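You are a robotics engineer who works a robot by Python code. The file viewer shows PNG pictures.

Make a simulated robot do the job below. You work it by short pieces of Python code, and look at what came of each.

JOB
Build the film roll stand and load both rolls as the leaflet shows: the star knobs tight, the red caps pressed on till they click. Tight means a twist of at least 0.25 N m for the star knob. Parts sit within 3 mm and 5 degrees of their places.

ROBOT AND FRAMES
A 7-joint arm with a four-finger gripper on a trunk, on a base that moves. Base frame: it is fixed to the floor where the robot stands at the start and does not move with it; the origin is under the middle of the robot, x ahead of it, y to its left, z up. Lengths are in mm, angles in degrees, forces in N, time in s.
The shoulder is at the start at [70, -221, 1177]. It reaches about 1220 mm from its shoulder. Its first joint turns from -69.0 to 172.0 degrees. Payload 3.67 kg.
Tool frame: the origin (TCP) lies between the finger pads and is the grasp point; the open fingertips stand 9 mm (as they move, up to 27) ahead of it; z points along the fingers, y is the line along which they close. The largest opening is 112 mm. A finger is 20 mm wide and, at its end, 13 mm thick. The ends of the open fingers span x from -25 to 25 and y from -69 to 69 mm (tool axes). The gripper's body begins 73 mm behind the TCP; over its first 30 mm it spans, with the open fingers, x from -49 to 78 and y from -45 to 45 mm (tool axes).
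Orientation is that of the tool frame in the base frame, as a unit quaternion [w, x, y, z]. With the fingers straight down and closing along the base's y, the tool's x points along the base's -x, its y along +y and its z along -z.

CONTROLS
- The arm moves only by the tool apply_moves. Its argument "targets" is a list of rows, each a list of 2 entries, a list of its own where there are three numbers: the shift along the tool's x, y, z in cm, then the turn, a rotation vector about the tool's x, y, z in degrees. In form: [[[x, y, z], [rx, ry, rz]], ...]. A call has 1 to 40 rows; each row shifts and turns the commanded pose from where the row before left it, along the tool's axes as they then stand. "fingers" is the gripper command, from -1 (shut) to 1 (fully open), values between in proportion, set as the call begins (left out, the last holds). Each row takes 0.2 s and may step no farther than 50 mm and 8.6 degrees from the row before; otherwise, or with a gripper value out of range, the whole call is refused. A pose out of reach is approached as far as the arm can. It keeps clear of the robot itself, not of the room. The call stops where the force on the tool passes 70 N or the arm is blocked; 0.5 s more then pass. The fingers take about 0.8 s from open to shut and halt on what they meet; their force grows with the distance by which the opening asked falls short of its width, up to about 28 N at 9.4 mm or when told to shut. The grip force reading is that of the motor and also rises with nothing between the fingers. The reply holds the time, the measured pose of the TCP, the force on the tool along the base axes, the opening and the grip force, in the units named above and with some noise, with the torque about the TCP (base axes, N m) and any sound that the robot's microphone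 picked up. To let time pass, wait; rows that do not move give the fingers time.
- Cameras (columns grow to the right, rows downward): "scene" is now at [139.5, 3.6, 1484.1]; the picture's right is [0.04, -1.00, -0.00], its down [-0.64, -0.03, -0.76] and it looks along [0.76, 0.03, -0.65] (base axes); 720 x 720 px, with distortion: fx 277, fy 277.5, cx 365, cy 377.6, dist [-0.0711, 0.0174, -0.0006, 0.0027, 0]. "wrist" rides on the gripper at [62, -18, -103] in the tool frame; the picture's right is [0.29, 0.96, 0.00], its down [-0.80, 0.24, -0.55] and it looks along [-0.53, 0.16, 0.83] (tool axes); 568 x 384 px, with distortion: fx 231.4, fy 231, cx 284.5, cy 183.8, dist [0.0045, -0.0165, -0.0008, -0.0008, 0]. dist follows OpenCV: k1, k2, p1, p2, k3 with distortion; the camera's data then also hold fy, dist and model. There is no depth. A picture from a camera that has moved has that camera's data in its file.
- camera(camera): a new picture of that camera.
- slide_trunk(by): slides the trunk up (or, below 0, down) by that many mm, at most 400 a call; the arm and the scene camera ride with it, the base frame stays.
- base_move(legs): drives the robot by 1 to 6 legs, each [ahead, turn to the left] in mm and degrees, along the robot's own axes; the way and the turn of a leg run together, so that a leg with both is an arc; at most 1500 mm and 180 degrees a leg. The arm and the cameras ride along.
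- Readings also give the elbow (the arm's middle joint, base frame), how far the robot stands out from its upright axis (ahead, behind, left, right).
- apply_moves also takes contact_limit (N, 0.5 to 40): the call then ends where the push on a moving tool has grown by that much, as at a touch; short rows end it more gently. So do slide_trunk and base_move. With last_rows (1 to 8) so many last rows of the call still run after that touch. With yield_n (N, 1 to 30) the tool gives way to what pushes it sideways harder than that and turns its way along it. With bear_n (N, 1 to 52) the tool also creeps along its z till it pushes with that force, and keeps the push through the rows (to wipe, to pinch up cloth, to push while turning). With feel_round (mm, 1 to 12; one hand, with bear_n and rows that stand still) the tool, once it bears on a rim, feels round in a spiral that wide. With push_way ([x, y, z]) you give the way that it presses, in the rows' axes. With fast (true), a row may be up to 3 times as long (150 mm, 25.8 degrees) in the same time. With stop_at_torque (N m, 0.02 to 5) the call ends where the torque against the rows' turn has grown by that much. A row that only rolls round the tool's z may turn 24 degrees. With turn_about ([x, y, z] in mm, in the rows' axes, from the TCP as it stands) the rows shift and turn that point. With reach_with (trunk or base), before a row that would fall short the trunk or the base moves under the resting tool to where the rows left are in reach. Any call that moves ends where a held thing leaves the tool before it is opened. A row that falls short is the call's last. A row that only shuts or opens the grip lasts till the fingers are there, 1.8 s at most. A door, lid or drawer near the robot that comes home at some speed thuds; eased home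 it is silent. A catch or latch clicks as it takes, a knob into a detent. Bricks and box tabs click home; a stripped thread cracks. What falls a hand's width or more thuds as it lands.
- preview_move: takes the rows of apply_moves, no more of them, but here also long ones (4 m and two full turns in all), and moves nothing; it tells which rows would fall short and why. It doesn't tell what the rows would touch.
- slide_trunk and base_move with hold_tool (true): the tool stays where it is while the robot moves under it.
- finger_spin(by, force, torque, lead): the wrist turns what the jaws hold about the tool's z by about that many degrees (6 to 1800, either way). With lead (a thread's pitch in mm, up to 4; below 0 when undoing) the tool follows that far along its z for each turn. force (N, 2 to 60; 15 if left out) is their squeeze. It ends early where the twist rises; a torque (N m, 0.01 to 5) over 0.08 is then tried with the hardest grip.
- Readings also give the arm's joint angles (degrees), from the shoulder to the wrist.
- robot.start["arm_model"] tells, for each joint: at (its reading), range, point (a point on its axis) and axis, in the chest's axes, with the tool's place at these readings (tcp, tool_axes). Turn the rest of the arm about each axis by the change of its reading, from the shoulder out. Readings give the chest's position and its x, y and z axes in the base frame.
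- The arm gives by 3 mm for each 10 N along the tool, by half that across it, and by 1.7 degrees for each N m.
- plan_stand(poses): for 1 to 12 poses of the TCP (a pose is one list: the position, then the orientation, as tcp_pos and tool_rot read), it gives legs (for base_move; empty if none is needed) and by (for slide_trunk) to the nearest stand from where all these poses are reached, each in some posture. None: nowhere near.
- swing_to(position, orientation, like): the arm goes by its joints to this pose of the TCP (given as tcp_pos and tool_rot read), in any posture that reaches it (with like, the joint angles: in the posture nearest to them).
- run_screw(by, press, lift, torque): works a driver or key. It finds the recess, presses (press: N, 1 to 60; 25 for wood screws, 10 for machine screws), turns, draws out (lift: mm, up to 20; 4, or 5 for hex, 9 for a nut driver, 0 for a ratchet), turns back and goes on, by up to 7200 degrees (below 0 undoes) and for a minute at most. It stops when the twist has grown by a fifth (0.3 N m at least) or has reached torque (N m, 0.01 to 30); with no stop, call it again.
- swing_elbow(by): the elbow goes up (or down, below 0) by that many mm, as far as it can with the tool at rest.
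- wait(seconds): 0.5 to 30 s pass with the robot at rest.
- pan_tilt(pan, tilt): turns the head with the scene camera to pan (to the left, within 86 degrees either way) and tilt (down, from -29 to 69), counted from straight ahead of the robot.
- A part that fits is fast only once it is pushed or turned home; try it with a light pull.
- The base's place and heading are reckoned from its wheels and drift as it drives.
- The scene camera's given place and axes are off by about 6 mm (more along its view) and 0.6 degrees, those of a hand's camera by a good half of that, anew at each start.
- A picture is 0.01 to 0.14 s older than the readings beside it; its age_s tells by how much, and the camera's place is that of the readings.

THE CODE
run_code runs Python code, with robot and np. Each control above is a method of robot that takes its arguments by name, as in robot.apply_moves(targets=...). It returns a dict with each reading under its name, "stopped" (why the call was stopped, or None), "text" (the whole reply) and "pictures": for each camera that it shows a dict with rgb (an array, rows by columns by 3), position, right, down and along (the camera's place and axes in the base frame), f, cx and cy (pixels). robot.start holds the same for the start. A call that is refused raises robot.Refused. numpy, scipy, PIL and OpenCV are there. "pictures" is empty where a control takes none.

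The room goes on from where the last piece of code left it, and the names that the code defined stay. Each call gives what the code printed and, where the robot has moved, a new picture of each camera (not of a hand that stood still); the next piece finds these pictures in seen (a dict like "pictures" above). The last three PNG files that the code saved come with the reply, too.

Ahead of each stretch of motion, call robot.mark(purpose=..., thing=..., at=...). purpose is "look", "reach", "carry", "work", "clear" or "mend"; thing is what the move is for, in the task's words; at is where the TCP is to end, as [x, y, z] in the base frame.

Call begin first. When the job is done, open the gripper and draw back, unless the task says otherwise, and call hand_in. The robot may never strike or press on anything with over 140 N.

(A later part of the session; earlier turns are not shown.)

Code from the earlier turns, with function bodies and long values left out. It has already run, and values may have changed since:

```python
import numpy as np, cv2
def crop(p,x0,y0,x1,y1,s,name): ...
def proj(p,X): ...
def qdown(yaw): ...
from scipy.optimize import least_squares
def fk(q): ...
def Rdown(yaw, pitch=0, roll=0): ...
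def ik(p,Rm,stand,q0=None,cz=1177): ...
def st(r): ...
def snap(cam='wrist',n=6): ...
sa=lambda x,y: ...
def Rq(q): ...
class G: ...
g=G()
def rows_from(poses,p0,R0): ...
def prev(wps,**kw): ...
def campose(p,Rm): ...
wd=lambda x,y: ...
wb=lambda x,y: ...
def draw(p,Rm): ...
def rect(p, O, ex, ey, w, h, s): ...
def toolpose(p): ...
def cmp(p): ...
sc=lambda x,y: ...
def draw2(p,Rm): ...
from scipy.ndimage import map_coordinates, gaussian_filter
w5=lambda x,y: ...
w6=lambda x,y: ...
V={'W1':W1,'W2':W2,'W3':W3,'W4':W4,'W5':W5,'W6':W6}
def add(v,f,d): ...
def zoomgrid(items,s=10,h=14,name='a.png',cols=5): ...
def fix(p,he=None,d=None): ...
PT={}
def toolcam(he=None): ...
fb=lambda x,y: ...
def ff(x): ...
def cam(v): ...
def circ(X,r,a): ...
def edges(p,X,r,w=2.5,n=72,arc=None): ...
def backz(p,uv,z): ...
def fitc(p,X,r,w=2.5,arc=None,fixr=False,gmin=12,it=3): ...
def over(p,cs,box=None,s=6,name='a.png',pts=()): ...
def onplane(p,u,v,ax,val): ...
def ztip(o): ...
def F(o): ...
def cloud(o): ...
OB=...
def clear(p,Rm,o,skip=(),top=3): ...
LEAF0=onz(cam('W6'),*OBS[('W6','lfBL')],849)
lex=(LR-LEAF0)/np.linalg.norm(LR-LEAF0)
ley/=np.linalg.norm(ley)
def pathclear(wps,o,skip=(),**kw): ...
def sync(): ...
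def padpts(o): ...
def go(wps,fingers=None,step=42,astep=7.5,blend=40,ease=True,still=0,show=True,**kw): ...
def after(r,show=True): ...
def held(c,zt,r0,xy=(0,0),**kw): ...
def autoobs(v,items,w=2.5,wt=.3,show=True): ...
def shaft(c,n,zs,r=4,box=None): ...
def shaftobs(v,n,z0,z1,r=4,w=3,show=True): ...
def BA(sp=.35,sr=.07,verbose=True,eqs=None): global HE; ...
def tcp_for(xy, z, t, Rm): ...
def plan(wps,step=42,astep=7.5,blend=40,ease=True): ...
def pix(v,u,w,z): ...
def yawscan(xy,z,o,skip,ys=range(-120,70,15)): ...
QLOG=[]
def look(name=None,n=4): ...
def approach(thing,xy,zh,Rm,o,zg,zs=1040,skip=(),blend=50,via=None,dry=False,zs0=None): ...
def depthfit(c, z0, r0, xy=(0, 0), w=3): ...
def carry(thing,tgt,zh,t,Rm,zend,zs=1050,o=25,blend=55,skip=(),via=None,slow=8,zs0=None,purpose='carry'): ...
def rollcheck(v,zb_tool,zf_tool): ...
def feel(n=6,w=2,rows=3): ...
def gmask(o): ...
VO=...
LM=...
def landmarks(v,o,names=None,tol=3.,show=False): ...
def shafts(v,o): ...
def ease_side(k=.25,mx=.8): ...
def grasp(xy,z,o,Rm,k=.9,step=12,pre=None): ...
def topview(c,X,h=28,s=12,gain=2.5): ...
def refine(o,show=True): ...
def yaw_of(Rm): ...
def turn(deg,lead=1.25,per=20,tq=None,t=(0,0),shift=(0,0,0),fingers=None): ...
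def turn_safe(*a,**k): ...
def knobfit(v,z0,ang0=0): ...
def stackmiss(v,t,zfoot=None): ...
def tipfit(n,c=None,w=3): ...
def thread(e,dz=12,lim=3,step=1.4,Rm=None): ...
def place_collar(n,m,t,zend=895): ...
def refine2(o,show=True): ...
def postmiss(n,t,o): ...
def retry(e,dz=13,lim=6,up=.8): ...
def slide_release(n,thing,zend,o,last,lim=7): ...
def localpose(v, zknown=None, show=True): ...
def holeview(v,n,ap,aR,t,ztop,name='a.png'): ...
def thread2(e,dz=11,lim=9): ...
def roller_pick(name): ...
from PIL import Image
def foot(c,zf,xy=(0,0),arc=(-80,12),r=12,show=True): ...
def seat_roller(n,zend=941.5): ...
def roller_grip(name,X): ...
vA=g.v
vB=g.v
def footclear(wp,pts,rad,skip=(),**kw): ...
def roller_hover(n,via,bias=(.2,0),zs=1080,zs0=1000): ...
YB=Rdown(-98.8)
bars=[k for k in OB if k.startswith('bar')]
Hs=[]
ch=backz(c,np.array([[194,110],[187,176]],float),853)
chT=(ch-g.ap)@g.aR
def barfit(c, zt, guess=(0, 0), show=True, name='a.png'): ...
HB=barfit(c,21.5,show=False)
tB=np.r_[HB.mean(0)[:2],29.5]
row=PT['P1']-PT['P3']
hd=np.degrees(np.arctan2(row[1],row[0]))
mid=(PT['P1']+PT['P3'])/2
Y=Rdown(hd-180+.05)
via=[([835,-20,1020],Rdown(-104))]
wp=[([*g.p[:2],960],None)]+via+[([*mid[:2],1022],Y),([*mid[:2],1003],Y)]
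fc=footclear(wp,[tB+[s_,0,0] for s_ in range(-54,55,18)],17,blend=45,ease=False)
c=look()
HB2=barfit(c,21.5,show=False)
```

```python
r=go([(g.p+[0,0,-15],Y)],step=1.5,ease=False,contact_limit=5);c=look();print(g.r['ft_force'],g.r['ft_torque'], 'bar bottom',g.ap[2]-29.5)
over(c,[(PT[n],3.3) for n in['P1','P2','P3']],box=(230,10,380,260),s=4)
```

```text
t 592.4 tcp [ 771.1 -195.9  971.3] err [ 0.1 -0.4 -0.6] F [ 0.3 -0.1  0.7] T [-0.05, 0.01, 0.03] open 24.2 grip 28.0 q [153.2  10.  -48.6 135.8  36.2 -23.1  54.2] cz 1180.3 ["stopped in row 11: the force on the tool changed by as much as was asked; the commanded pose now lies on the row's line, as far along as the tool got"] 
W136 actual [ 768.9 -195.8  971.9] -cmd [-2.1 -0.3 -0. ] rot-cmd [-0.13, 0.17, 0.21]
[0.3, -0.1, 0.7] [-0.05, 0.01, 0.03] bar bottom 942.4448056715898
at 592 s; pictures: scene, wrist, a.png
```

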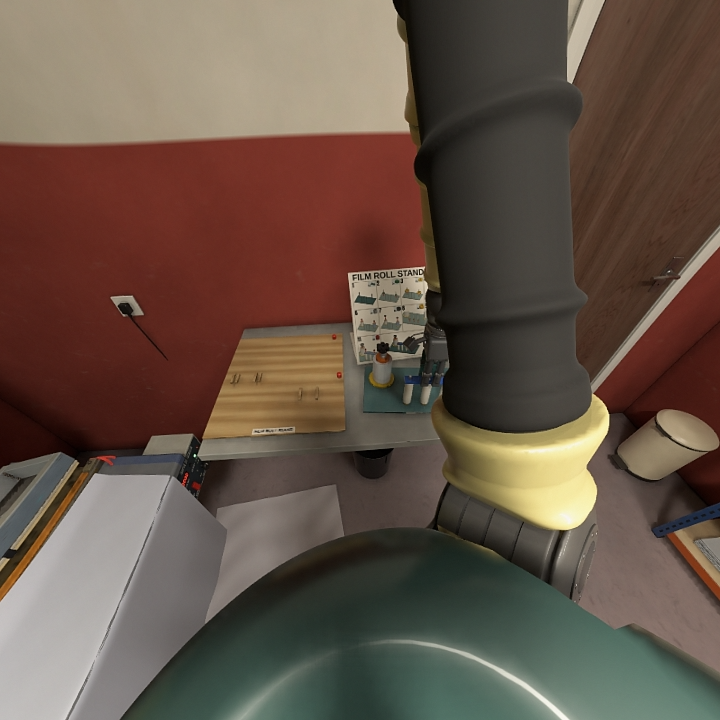

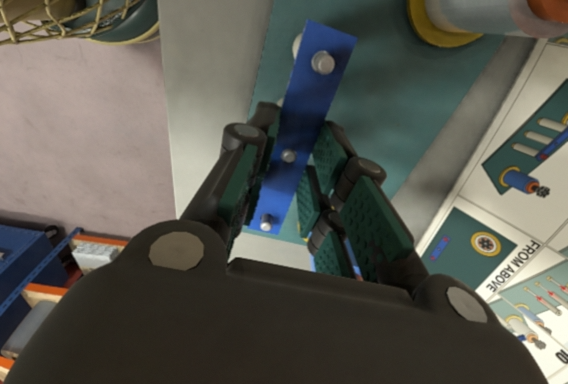

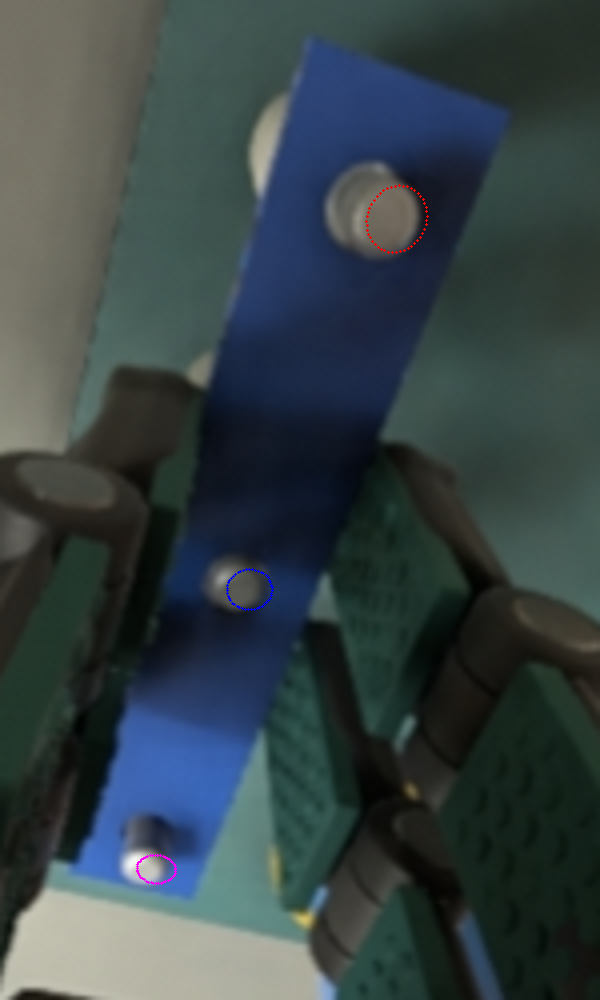

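```python
for n in['red1','red2']:
    for yw in[-136,-121,-106,-90,-70,-45,-16,0,15,30]:
        print(n,yw,clear([*OB[n][:2],877],Rdown(yw),34,[n])[:2],min(clear([*OB[n][:2],z],Rdown(yw),34,[n])[0] for z in range(877,1100,15)))
# caps from earlier views
def redblob(c,X,h=22):
    q=proj(c,X)[0];x0,y0=int(q[0])-h,int(q[1])-h
    return x0,y0
for n,vs in[('red1',[vA,vB,'W122','W123','W118','W124','W129']),('red2',[vA,vB])]:
    obs=[]
    for v in vs:
        c=cam(v);x0,y0=redblob(c,[*OB[n][:2],854]);im=c['rgb'][y0:y0+44,x0:x0+44].astype(float)
        m=(im[...,0]>2.3*im[...,1])&(im[...,0]>50);yy,xx=np.nonzero(m);P=backz(c,np.array([[xx.mean()+x0,yy.mean()+y0]]),853.5)[0];print(n,v,P,m.sum())
```

```text
red1 -136 [(50.9, 'whiteS'), (51.9, 'leaflet')] (50.9, 'whiteS')
red1 -121 [(46.4, 'leaflet'), (60.0, 'whiteS')] (46.4, 'leaflet')
red1 -106 [(45.0, 'leaflet'), (61.2, 'whiteS')] (45.0, 'leaflet')
red1 -90 [(48.8, 'leaflet'), (52.9, 'whiteS')] (48.8, 'leaflet')
red1 -70 [(45.3, 'whiteS'), (48.5, 'knobL')] (45.3, 'whiteS')
red1 -45 [(54.9, 'whiteS'), (56.5, 'leaflet')] (54.9, 'whiteS')
red1 -16 [(45.5, 'leaflet'), (63.4, 'whiteS')] (45.5, 'leaflet')
red1 0 [(45.8, 'leaflet'), (56.6, 'whiteS')] (45.8, 'leaflet')
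red1 15 [(40.5, 'whiteS'), (45.8, 'coneL')] (40.5, 'whiteS')
red1 30 [(27.5, 'whiteS'), (29.5, 'knobL')] (27.5, 'whiteS')
red2 -136 [(43.6, 'leaflet'), (159.5, 'red1')] (8.9, 'leaflet')
red2 -121 [(38.4, 'leaflet'), (159.5, 'red1')] (14.4, 'leaflet')
red2 -106 [(27.8, 'leaflet'), (163.7, 'red1')] (15.1, 'leaflet')
red2 -90 [(28.7, 'leaflet'), (166.2, 'red1')] (8.8, 'leaflet')
red2 -70 [(42.7, 'leaflet'), (159.7, 'red1')] (3.0, 'leaflet')
red2 -45 [(47.6, 'leaflet'), (149.3, 'red1')] (13.2, 'leaflet')
red2 -16 [(30.6, 'leaflet'), (153.8, 'red1')] (19.3, 'leaflet')
red2 0 [(11.3, 'leaflet'), (156.2, 'red1')] (11.3, 'leaflet')
red2 15 [(8.1, 'leaflet'), (149.2, 'red1')] (0.1, 'leaflet')
red2 30 [(13.8, 'leaflet'), (147.9, 'red1')] (0.0, 'leaflet')
red1 W127 [947.9  26.8 853.5] 345
red1 W128 [948.2  28.3 853.5] 498
red1 W122 [948.8  26.2 853.5] 277
red1 W123 [948.1  26.1 853.5] 409
red1 W118 [948.5  27.  853.5] 83
red1 W124 [947.9  26.2 853.5] 89
red1 W129 [948.4  26.6 853.5] 81
red2 W127 [1155.9    6.4  853.5] 145
red2 W128 [1157.     7.4  853.5] 178
at 592 s; pictures: none, as the robot has not moved
```

```python
robot.mark(purpose='clear',thing='blue bar',at=[*mid[:2],1020])
r=go([],still=1,fingers=F(35));g.last=25;c=look();VO[g.v]=35;vbar=g.v
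over(c,[(PT[n],3.3) for n in['P1','P2','P3']],box=(230,10,380,260),s=4,name='b.png')
OB['red1']=[948.2,26.6,8,861];OB['red2']=[1156.3,6.8,8,861]
c=approach('red cap',OB['red1'][:2],900,Y,35,878,skip=['red1'],zs=1030,zs0=1030,blend=45,via=[([850,-60,1033],Y)])
VO[g.v]=35
q=proj(c,[*OB['red1'][:2],855])[0].astype(int)
over(c,[([*OB['red1'][:2],861],6),([*OB['red1'][:2],858],8),([*OB['red1'][:2],847.5],8)],box=(q[0]-25,q[1]-25,q[0]+25,q[1]+25),s=16)
```

```text
t 592.9 tcp [ 772.1 -194.5  972.8] err [1.1 1.  0.9] F [ 0.3 -0.9 -0.4] T [-0.02, 0.02, 0.01] open 35.3 grip 0.1 q [153.2  10.1 -48.7 135.8  36.2 -23.1  54.2] cz 1180.3 ['mean force: [0.17, -0.08, 0.63]'] 
W137 actual [ 769.7 -195.8  971.3] -cmd [-1.3 -0.3 -0.7] rot-cmd [-0.15, 0.14, 0.35]
path [(18.6, 'knobL'), (18.6, 'knobL'), (20.1, 'P2'), (20.2, 'P2'), (25.4, 'rollerP2')] at grasp [(44.2, 'leaflet'), (62.5, 'whiteS'), (67.4, 'knobL')]
t 596.2 tcp [949.2  27.4 899.2] err [ 1.   0.8 -0.8] F [-0.5  0.9  0.4] T [-0.02, 0.01, 0.02] open 35.3 grip 0.0 q [132.4  -2.9 -30.  113.2  46.4 -33.2  75.3] cz 1180.3  
W138 actual [947.3  27.9 900. ] -cmd [-0.9  1.3 -0. ] rot-cmd [-0.24, 0.26, 0.36]
at 596 s; pictures: scene, wrist, b.png, a.png
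```

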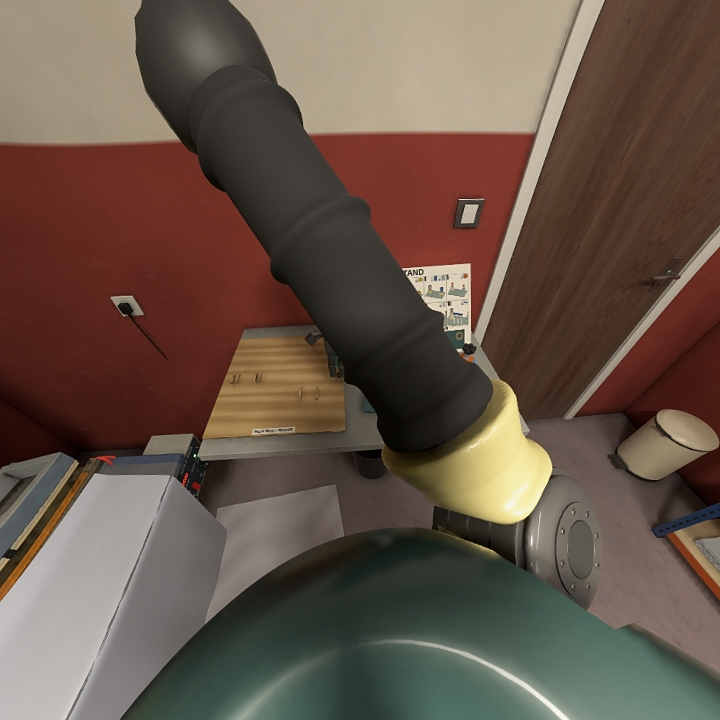

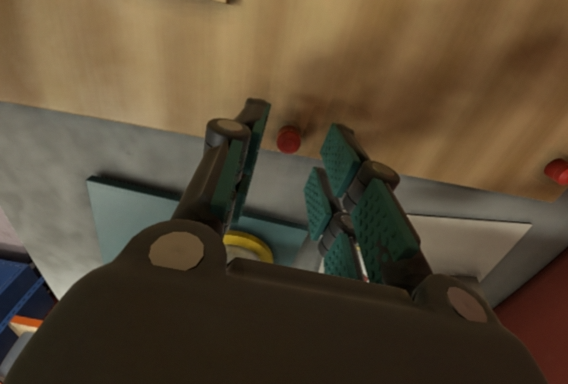

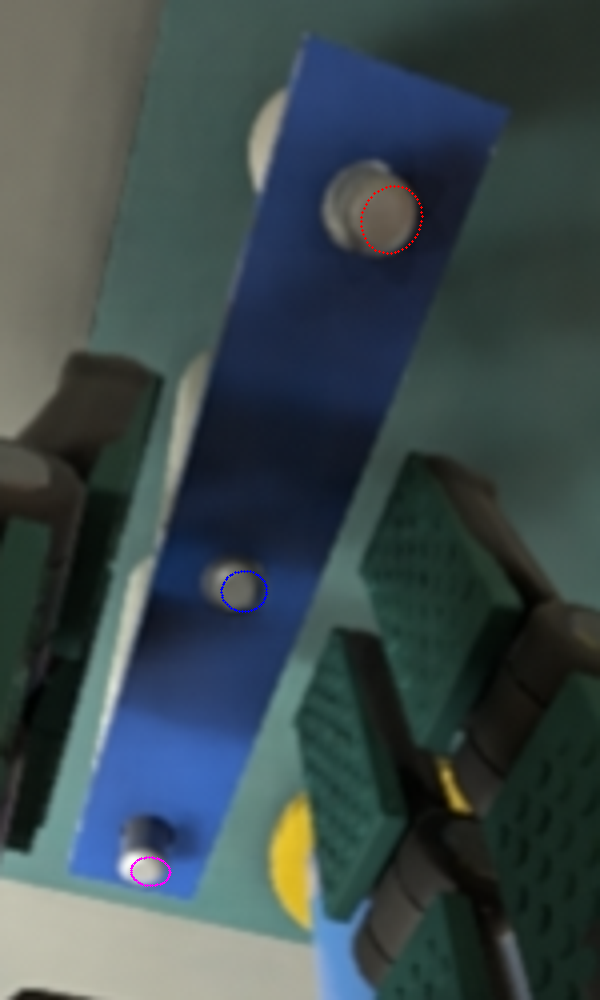

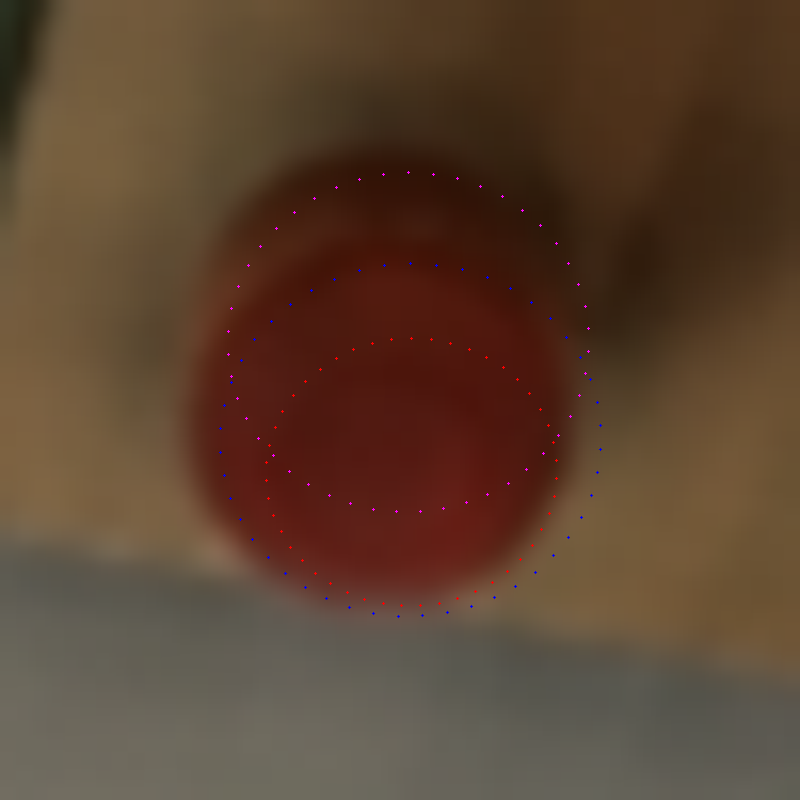

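```python
from scipy.spatial import ConvexHull
from skimage import measure as _m
```

```text
Traceback (most recent call last):
  File "code154", line 2, in <module>
    from skimage import measure as _m
ModuleNotFoundError: No module named 'skimage'
at 596 s; pictures: none, as the robot has not moved
```

```python
from scipy.spatial import ConvexHull
def redcontour(c,X,h=22,s=8,th=None):
    q=proj(c,X)[0];x0,y0=max(0,int(q[0])-h),max(0,int(q[1])-h);im=c['rgb'][y0:y0+2*h,x0:x0+2*h].astype(np.float32)
    im=cv2.resize(im,None,fx=s,fy=s,interpolation=cv2.INTER_CUBIC)
    ch=im[...,1]/(im[...,0]+1)
    th=th or .52
    m=((ch<th)&(im[...,0]>25)).astype(np.uint8);cs,_=cv2.findContours(m,cv2.RETR_EXTERNAL,cv2.CHAIN_APPROX_NONE);k=max(cs,key=cv2.contourArea)[::6,0]
    return (k+.5)/s-.5+[x0,y0],im,(x0,y0)
def sild(c,pts,x,y,prof):
    a=np.linspace(0,2*np.pi,40,endpoint=False);Q=np.vstack([proj(c,circ([x,y,z],r,a)) for z,r in prof]);H=ConvexHull(Q)
    return (pts@H.equations[:,:2].T+H.equations[:,2]).max(1)
vs=[vA,vB,'W122','W123','W138'];CS={v:redcontour(cam(v),[948,27,854]) for v in vs};CM={v:cam(v) for v in vs}
def f(x):
    r0,h0,r1,h1=x[:4];out=[]
    for i,v in enumerate(vs): out.append(sild(CM[v],CS[v][0],x[4+2*i],x[5+2*i],[(847.5,r0),(847.5+h0,r0),(847.5+h1,r1)]))
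    return np.concatenate(out)
s=least_squares(f,np.r_[8,10,5,13,np.tile([948,27],len(vs))],loss='soft_l1',f_scale=.3,diff_step=None,x_scale=1);print(np.round(s.x,2).tolist(),np.abs(s.fun).mean())
ims=[]
for i,v in enumerate(vs):
    pts,im,(x0,y0)=CS[v];im=np.clip(im*(2.2 if v=='W138' else 1.2),0,255).astype(np.uint8).copy()
    for z,r_ in[(0,s.x[0]),(s.x[1],s.x[0]),(s.x[3],s.x[2])]:
        for a in (proj(CM[v],circ([s.x[4+2*i],s.x[5+2*i],847.5+z],r_,np.linspace(0,6.3,40)))-[x0,y0]+.5)*8: cv2.circle(im,(int(a[0]),int(a[1])),1,(0,255,255),-1)
    ims.append(im)
Image.fromarray(np.vstack([np.hstack(ims[:3]),np.hstack(ims[2:])])).save('a.png')
c=cam('W138');q=proj(c,[1156.3,6.8,854])[0];print(q)
crop(c,530,150,568,195,16,'b.png')
```

```text
[7.83, 10.94, 6.78, 5.02, 947.94, 26.65, 948.21, 28.09, 948.87, 26.22, 948.25, 25.91, 947.16, 27.62] 0.21926833280016125
[561.3 172.6]
at 596 s; pictures: a.png, b.png
```

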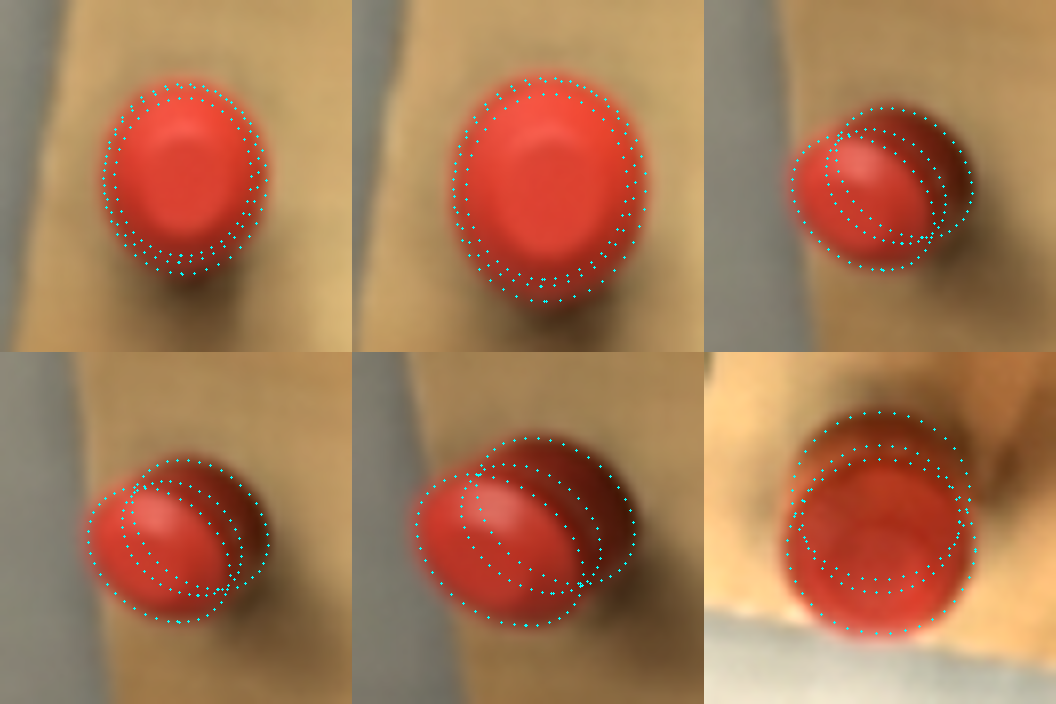

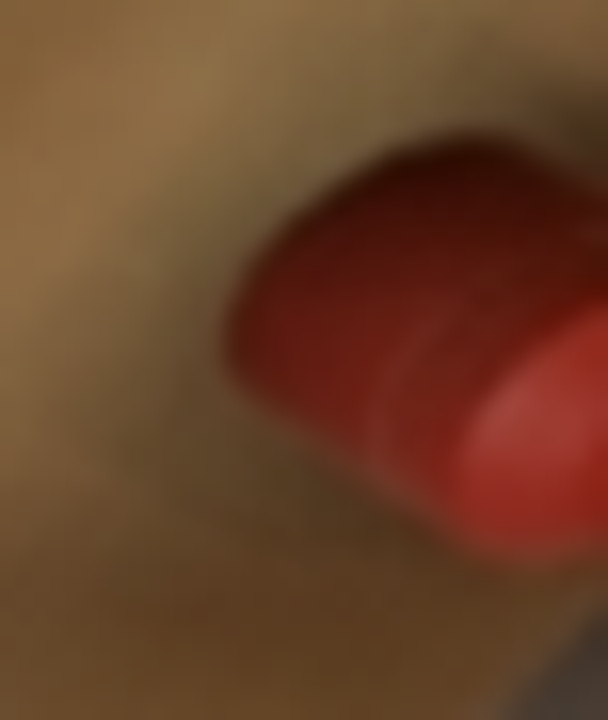

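```python
Xc=s.x[-2:];print(g.aR.T@(np.r_[Xc,853]-g.ap))
c=grasp(Xc,877.8,0,Y,k=.7,step=9,pre=28)
VO[g.v]=12
zt=g.ap[2]-847.5
q=proj(c,g.ap+g.aR@[0,0,zt-6])[0].astype(int)
c2=dict(c);c2['rgb']=np.clip(c['rgb']*2.2,0,255).astype(np.uint8)
over(c2,[(g.ap+g.aR@[0,0,zt],7.9),(g.ap+g.aR@[0,0,zt-10.5],7.9),(g.ap+g.aR@[0,0,zt-12],5)],box=(q[0]-28,q[1]-28,q[0]+28,q[1]+28),s=15);print(zt)
```

```text
[-0.   0.1 47. ]
t 598.4 tcp [947.3  26.6 876.8] err [-0.5 -0.1 -1. ] F [-0.9  0.2 -0.4] T [0.01, -0.01, -0.01] open 11.6 grip 28.5 q [130.6  -1.9 -29.1 112.8  48.  -31.4  74.3] cz 1180.7 ['mean force: [0.47, 0.13, -0.15]'] 
W139 actual [946.1  26.6 876.2] -cmd [-1.7 -0.1 -1.6] rot-cmd [-0.12, 0.21, 0.09]
28.738429808116962
at 598 s; pictures: scene, wrist, a.png
```

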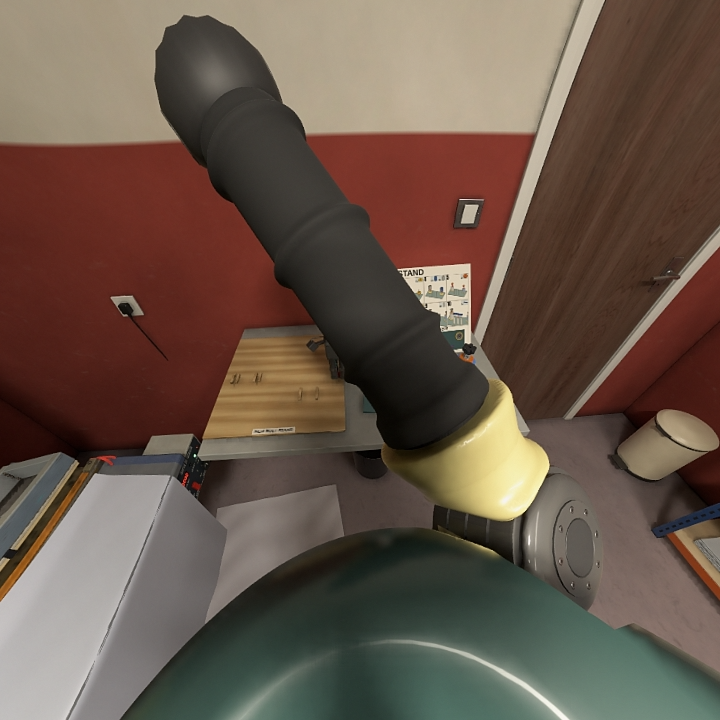

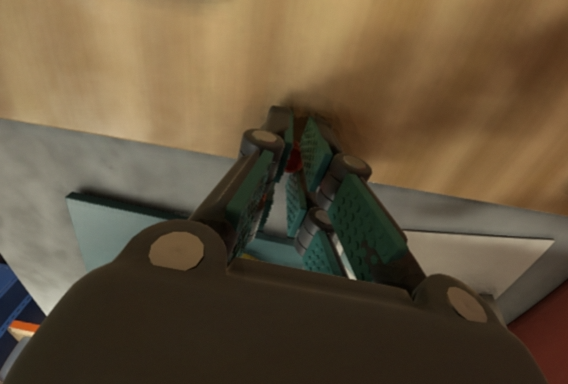

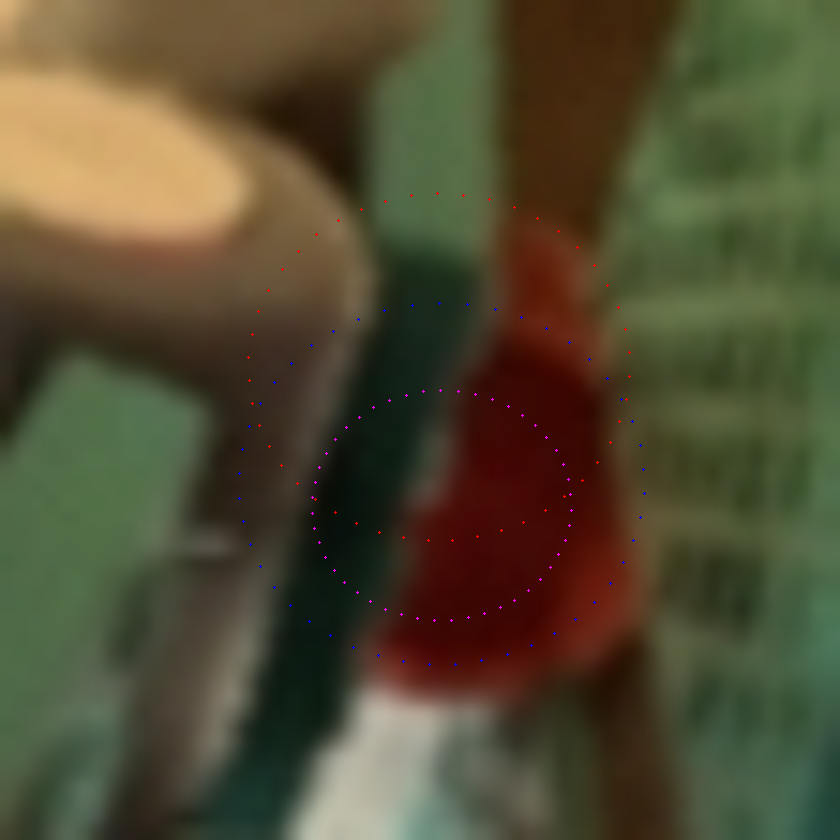

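```python
OB.pop('red1');tC=np.array([-.2,-.25,28.2])
via=[([900,-40,1036],Y),([800,-190,1030],Y)]
c=carry('red cap',PT['P3'][:2]+[.2,0],960.1+tC[2]+5.5,tC,Y,979,zs=1020,zs0=985,o=12,blend=45,via=via)
VO[g.v]=12
print('raw miss',PT['P3']-(g.ap+g.aR@tC))
u=row/np.linalg.norm(row);wv=np.array([u[1],-u[0],0])
def barpts(z=950.6): return [np.r_[mid[:2],z]+u*a+wv*b for a in np.arange(-66,67,6) for b in(-12,12)]
over(c,[(PT[n],3.3) for n in['P2','P3']]+[(g.ap+g.aR@tC,7.9)],box=(250,10,380,200),s=5,pts=barpts())
```

```text
path [(15.3, 'P3'), (19.2, 'knobL'), (27.6, 'SL'), (32.4, 'P2')]
t 602.9 tcp [ 756.4 -244.4  994.7] err [-0.4  0.9  0.9] F [ 0.1 -0.3  0. ] T [-0.04, -0.01, 0.01] open 11.6 grip 27.0 q [156.2  11.2 -55.7 135.1  31.9 -25.9  51.9] cz 1181.2  
W140 actual [ 755.7 -244.7  993.4] -cmd [-1.1  0.6 -0.4] rot-cmd [-0.23, 0.21, -0.06]
raw miss [ 1.  -0.5 -5.1]
at 603 s; pictures: scene, wrist, a.png
```

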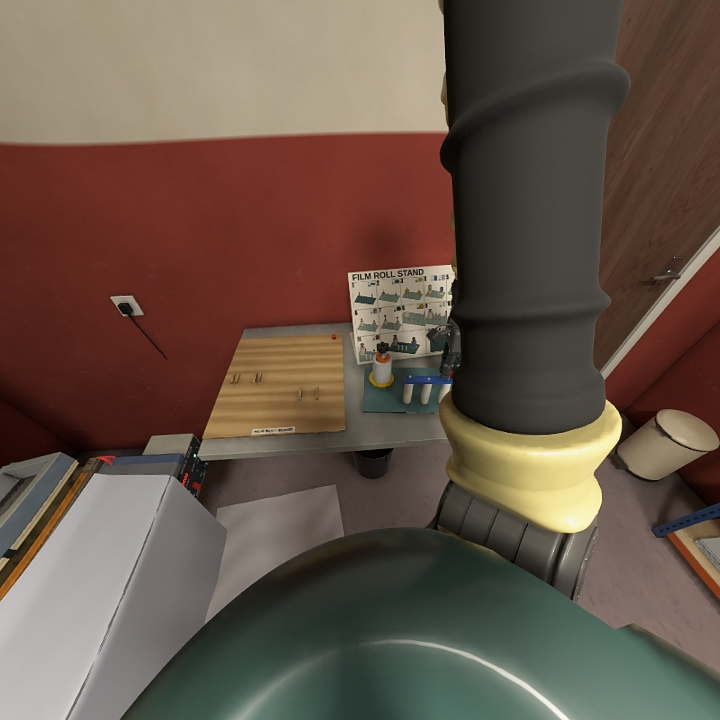

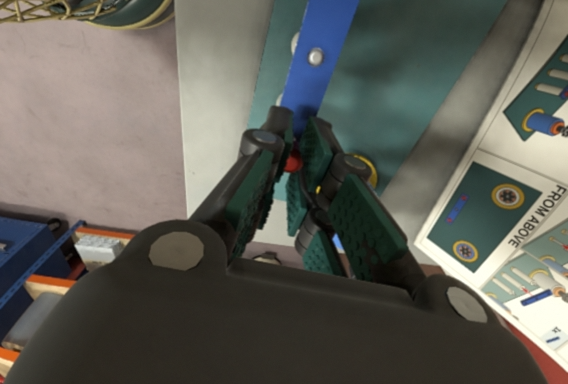

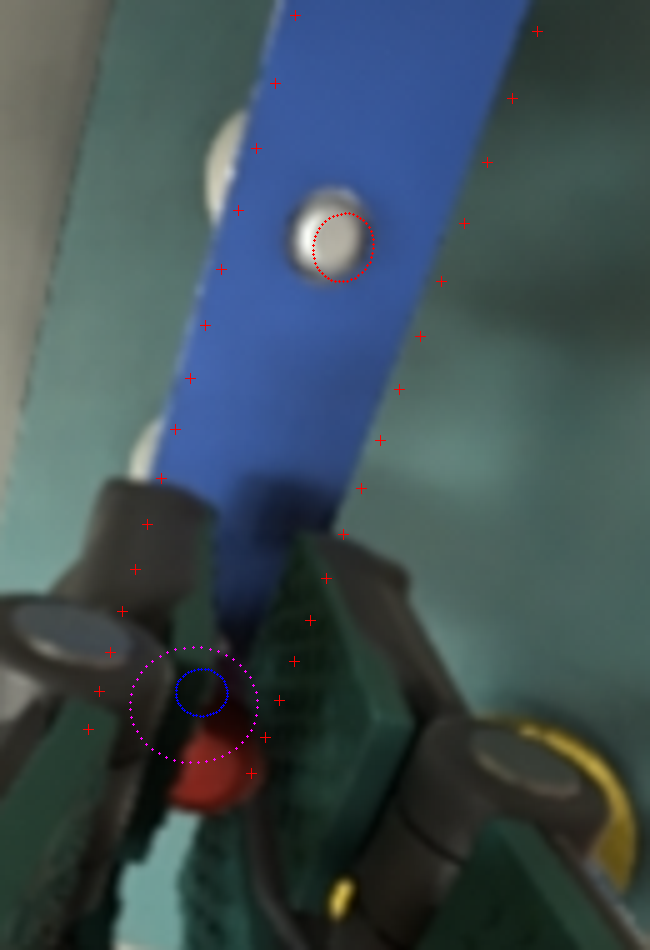

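```python
def baredges(c,aa,z=950.6):
    out=[]
    for b0 in(-12,12):
        for a in aa:
            bs=np.arange(b0-4,b0+4.01,.05);P=np.r_[mid[:2],z]+u*a+wv*bs[:,None];q=proj(c,P)
            im=c['rgb'].astype(float);pr=np.stack([map_coordinates(im[...,k],[q[:,1],q[:,0]],order=1) for k in range(3)],-1)
            bl=pr[:,2]-pr[:,1];th=(bl[:20].mean()+bl[-20:].mean())/2;i=np.argmin(np.abs(bl-th));out.append((b0,a,bs[i]))
    return np.array(out)
for v,aa in[(vbar,range(26,62,5)),('W140',range(-22,20,5))]:
    c=cam(v);E=baredges(c,aa);L_,R_=E[E[:,0]<0],E[E[:,0]>0];cen=(L_[:,2]+R_[:,2])/2;print(v,'centre',np.round(cen,2).tolist(),'width',np.round(R_[:,2]-L_[:,2],1).mean())
    for n in['P1','P2','P3']:
        q=proj(c,PT[n])[0]
        if v=='W140' and n!='P2':continue
        Xc,r_,e,k=fitc(c,PT[n]-wv*1,3.5,w=2.5);print('  ',n,'along',round((Xc-PT[n])@u,2),'across',round((Xc-PT[n])@wv,2),round(r_,2),round(e,2))
over(c,[(Xc,r_)],box=(295,35,335,80),s=18)
print('raw miss along/across',(PT['P3']-(g.ap+g.aR@tC))@u,(PT['P3']-(g.ap+g.aR@tC))@wv,u,wv)
```

```text
W137 centre [-1.85, -1.7, -1.85, -1.95, -1.85, -2.02, -2.0, -2.17] width 24.1625
   P1 along -0.05 across -1.33 3.88 0.05
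   P2 along -0.07 across -1.66 3.2 0.15
   P3 along 0.41 across -1.72 3.7 0.07
W140 centre [-1.62, -1.62, -1.67, -1.75, -1.7, -1.67, -1.72, -1.82, -1.77] width 24.01111111111111
   P2 along 0.27 across -1.9 3.18 0.08
raw miss along/across -0.16745515246733977 1.12793892281978 [0.3 1.  0. ] [ 1.  -0.3  0. ]
at 603 s; pictures: a.png
```

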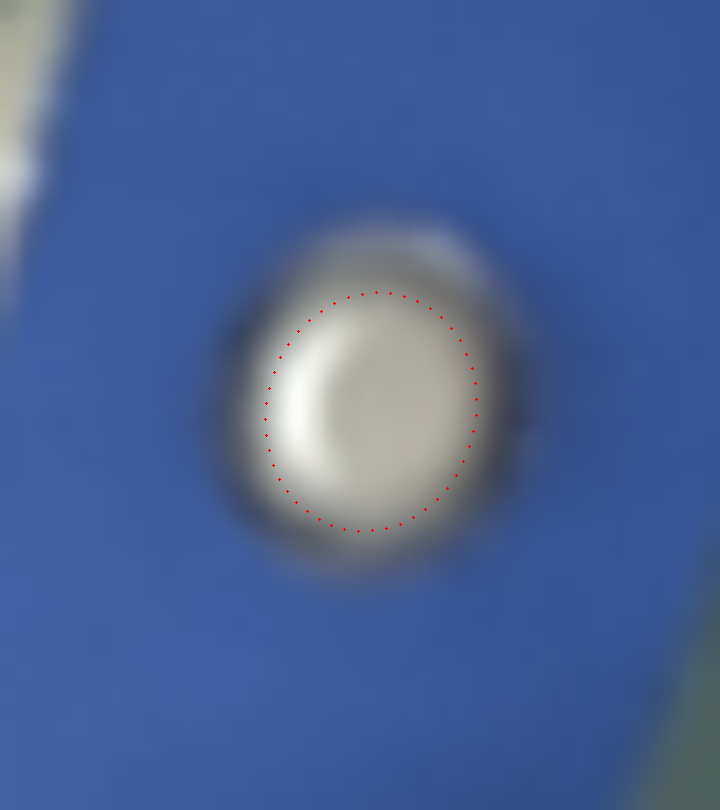

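```python
robot.mark(purpose='work',thing='red cap',at=[*PT['P3'][:2],979])
e=(-.3*wv+.1*u)[:2]
r=go([(g.p+[*e,-2],Y),(g.p+[*e,-16],Y)],step=.9,ease=False,blend=.2,contact_limit=8);c=look();print(r['text']);print('cap bottom',g.ap[2]-tC[2])
over(c,[(PT[n],3.3) for n in['P2','P3']]+[(g.ap+g.aR@tC,7.9)],box=(250,10,380,200),s=5)
```

```text
t 607.0 tcp [ 757.8 -244.2  981.7] err [1.2 0.9 0.3] F [-0.1  1.1  3.4] T [0.06, 0.04, -0.01] open 11.6 grip 26.9 q [155.7  12.6 -54.9 135.1  32.4 -24.2  51.5] cz 1181.1 ["stopped in row 18: the force on the tool changed by as much as was asked; the commanded pose now lies on the row's line, as far along as the tool got"] 
W141 actual [ 755.5 -244.5  981.4] -cmd [-1.1  0.6 -0. ] rot-cmd [-0.04, 0.18, -0.05]
time: 607.0
tcp_pos: [757.8, -244.2, 981.7]
tool_rot: [0.0, 0.8, 0.601, -0.002]
ft_force: [-0.1, 1.1, 3.4]
ft_torque: [0.06, 0.04, -0.01]
opening: 11.6
grip_force: 26.9
joint angles: [155.7, 12.6, -54.9, 135.1, 32.4, -24.2, 51.5]
elbow: [611.9, -74.7, 1630.4]
joints allow a turn about the tool's z of: [160.0, -270.0]
trunk travel left (down, up): [-629.0, 211.0]
robot x, y, heading: [174.1, 94.0, 30.1]
stands out: [398.0, 280.0, 300.0, 644.0]
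chest position: [174.0, 92.3, 1181.1]
chest axes: [[0.8624, 0.5063, 0.0], [-0.5063, 0.8624, 0.0002], [0.0001, -0.0002, 1.0]]
head pan, tilt: [-45.0, 45.0]
stopped in row 18: the force on the tool changed by as much as was asked; the commanded pose now lies on the row's line, as far along as the tool got
cap bottom 953.1503116380736
at 607 s; pictures: scene, wrist, a.png
```

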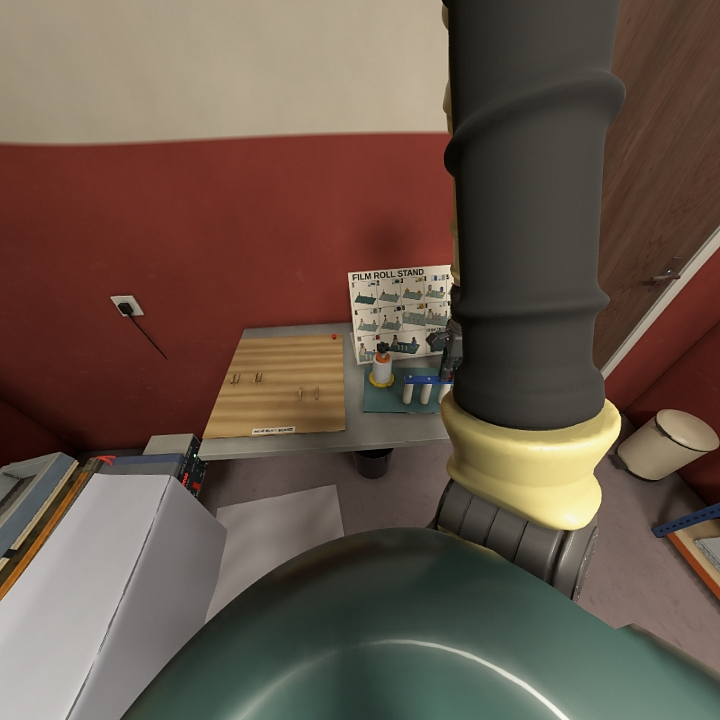

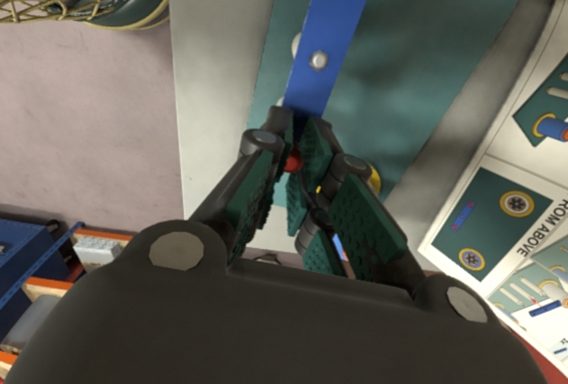

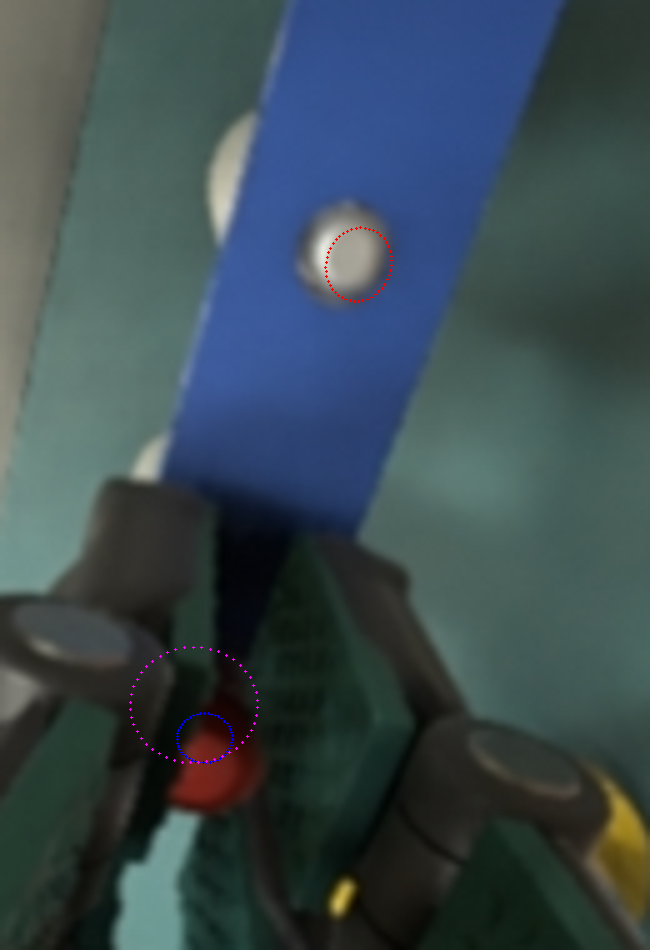

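```python
z0=g.p[2]
r=go([(g.p+[0,0,-11],Y)],step=1.2,ease=False,contact_limit=26);c=look();print(r['text']);print('cap bottom',g.ap[2]-tC[2])
over(c,[(PT[n],3.3) for n in['P2','P3']]+[(g.ap+g.aR@tC,7.9)],box=(250,10,380,200),s=5)
```

```text
t 609.9 tcp [ 756.6 -243.9  981.1] err [0.  1.2 0.7] F [-1.4  1.1  5.1] T [0.01, 0.03, 0.02] open 12.8 grip 27.7 q [155.8  12.7 -54.8 135.3  32.5 -23.7  51.4] cz 1181.0 ['heard: snap', "stopped in row 10: the force on the tool changed by as much as was asked; the commanded pose now lies on the row's line, as far along as the tool got"] 
W142 actual [ 755.1 -245.4  980.4] -cmd [-1.4 -0.3 -0. ] rot-cmd [-0.27, -0.16, 0.01]
time: 609.9
tcp_pos: [756.6, -243.9, 981.1]
tool_rot: [0.001, 0.799, 0.602, -0.001]
ft_force: [-1.4, 1.1, 5.1]
ft_torque: [0.01, 0.03, 0.02]
opening: 12.8
grip_force: 27.7
joint angles: [155.8, 12.7, -54.8, 135.3, 32.5, -23.7, 51.4]
elbow: [612.4, -73.0, 1627.1]
joints allow a turn about the tool's z of: [160.0, -270.0]
trunk travel left (down, up): [-629.0, 211.0]
robot x, y, heading: [174.1, 94.0, 30.1]
stands out: [397.0, 280.0, 300.0, 643.0]
chest position: [173.9, 92.2, 1181.0]
chest axes: [[0.8624, 0.5063, 0.0002], [-0.5063, 0.8624, 0.0003], [-0.0001, -0.0004, 1.0]]
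head pan, tilt: [-45.0, 45.0]
heard: snap
stopped in row 10: the force on the tool changed by as much as was asked; the commanded pose now lies on the row's line, as far along as the tool got
cap bottom 952.2045849081228
at 610 s; pictures: scene, wrist, a.png
```

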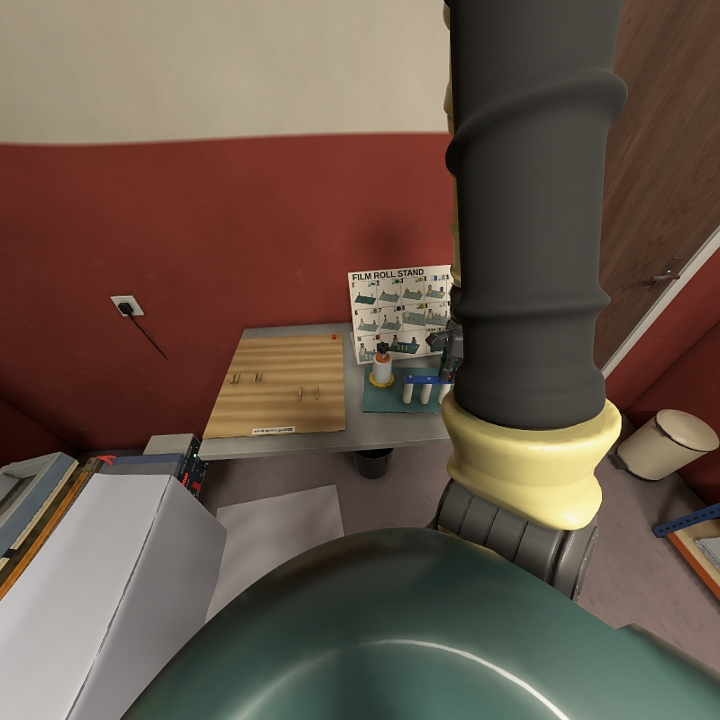

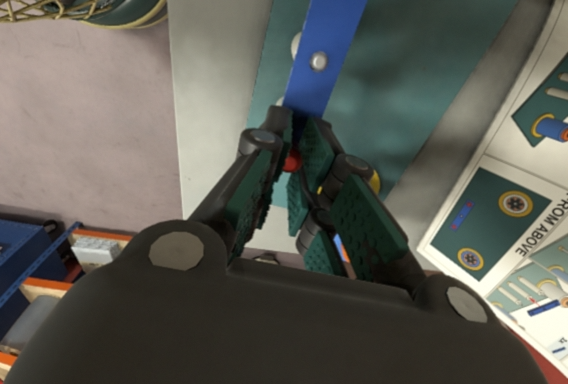

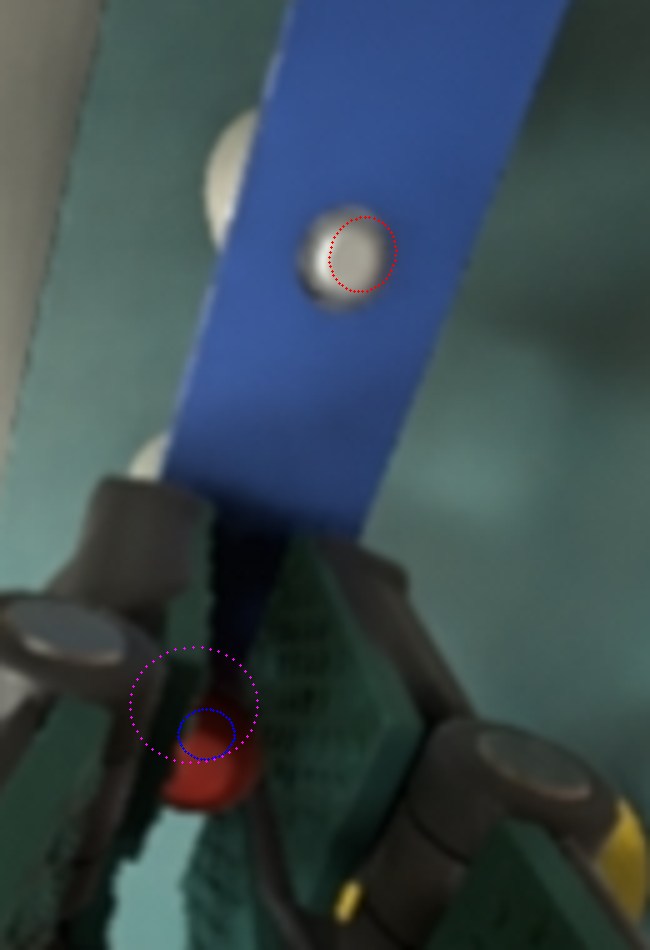

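```python
zb=g.ap[2]
r=go([(g.p+[0,0,3.2],Y)],step=1.1,ease=False,still=2);c=look();print('rise',g.ap[2]-zb)
```

```text
t 610.9 tcp [ 756.6 -244.   981.2] err [ 0.   1.1 -2.4] F [ 0.5  3.3 -3.5] T [0.05, 0.03, 0.03] open 12.8 grip 27.9 q [155.8  12.7 -54.9 135.3  32.5 -23.9  51.3] cz 1181.1 ['mean force: [-0.22, 3.87, -4.98]'] 
W143 actual [ 754.9 -245.2  980.1] -cmd [-1.7 -0.2 -3.5] rot-cmd [-0.15, 0.07, 0.01]
rise -0.3371977093473788
at 611 s; pictures: scene, wrist
```

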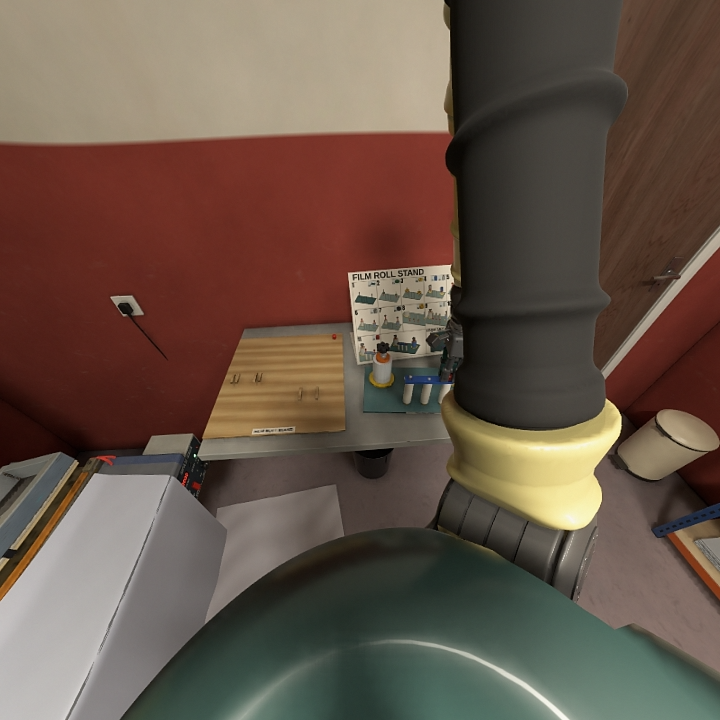

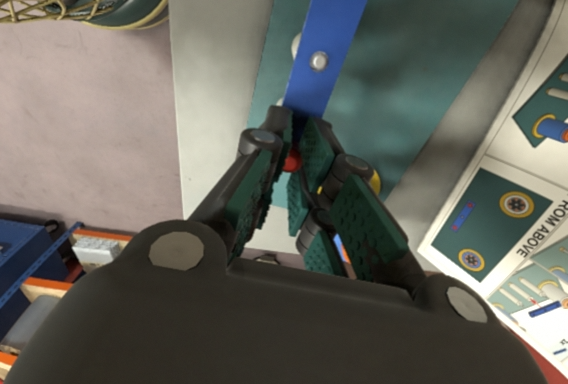

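```python
corn=[LEAF0+a*lex+b*ley for a in(0,415) for b in(0,300)];print(np.round(corn))
sc=robot.camera(camera='scene')['pictures']['scene']
V['Sx']=sc
try:
    cs=cam('Sx')
except Exception as ex:
    print(ex);cs=sc
over(cs,[(corn[0],3)],box=(320,240,480,400),s=6,pts=corn)
nrm=np.cross(lex,ley);nrm*=np.sign(nrm[2])
def leafd(Q):
    D=Q-LEAF0;a=D@lex;b=D@ley;c_=D@nrm
    da=np.maximum(np.maximum(-a,a-415),0);db=np.maximum(np.maximum(-b,b-300),0);return np.sqrt(da**2+db**2+c_**2)
def armclear(p,elbow):
    wc=p+[0,0,221];Q=np.vstack([p+np.outer(np.arange(130,222,10),[0,0,1]),wc+np.outer(np.linspace(0,.5,12),np.array(elbow)-wc)])
    return leafd(Q).min()-45
Y2=Rdown(-16);W=np.array(OB['red2'][:2])
via=[([850,-40,1036],Rdown(-66)),([1010,75,985],Rdown(-28)),([1130,55,915],Y2)]
wp=[([*g.p[:2],1035],None)]+via+[([*W,900],Y2)]
print(pathclear(wp,30,['red2'],blend=45,ease='soft'))
for el in[(700,-75,1500),(700,50,1500),(720,-200,1450)]:
    print(min((round(armclear(p_,el),1),np.round(p_).tolist()) for p_,_ in plan(wp,step=8,astep=2,blend=45)),armclear(np.r_[W,877],el))
prev(wp+[([*W,877],Y2)],blend=45,ease='soft')
print([(q['v'],np.round(q['cmd']).tolist(),round(yaw_of(q['cmdR']))) for q in QLOG if q['cmd'][0]>1070 and q['cmd'][1]<100])
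```

```text
[[ 989.  -46.  849.]
 [1132.  -57. 1113.]
 [ 957. -460.  849.]
 [1100. -471. 1113.]]
[(21.4, 'P3'), (26.2, 'knobL'), (27.4, 'leaflet'), (36.5, 'rollerP3')]
(np.float64(20.3), [1156.0, 7.0, 900.0]) 15.159304594032108
(np.float64(23.2), [1156.0, 7.0, 900.0]) 20.821530788905804
(np.float64(14.2), [1156.0, 7.0, 900.0]) 5.459829954752742
every row is in reach
[('W90', [1087.0, 22.0, 904.0], -81), ('W91', [1086.0, 21.0, 883.0], -81), ('W104', [1086.0, 83.0, 895.0], -16), ('W105', [1087.0, 84.0, 877.0], -16)]
at 611 s; pictures: scene, wrist, a.png
```

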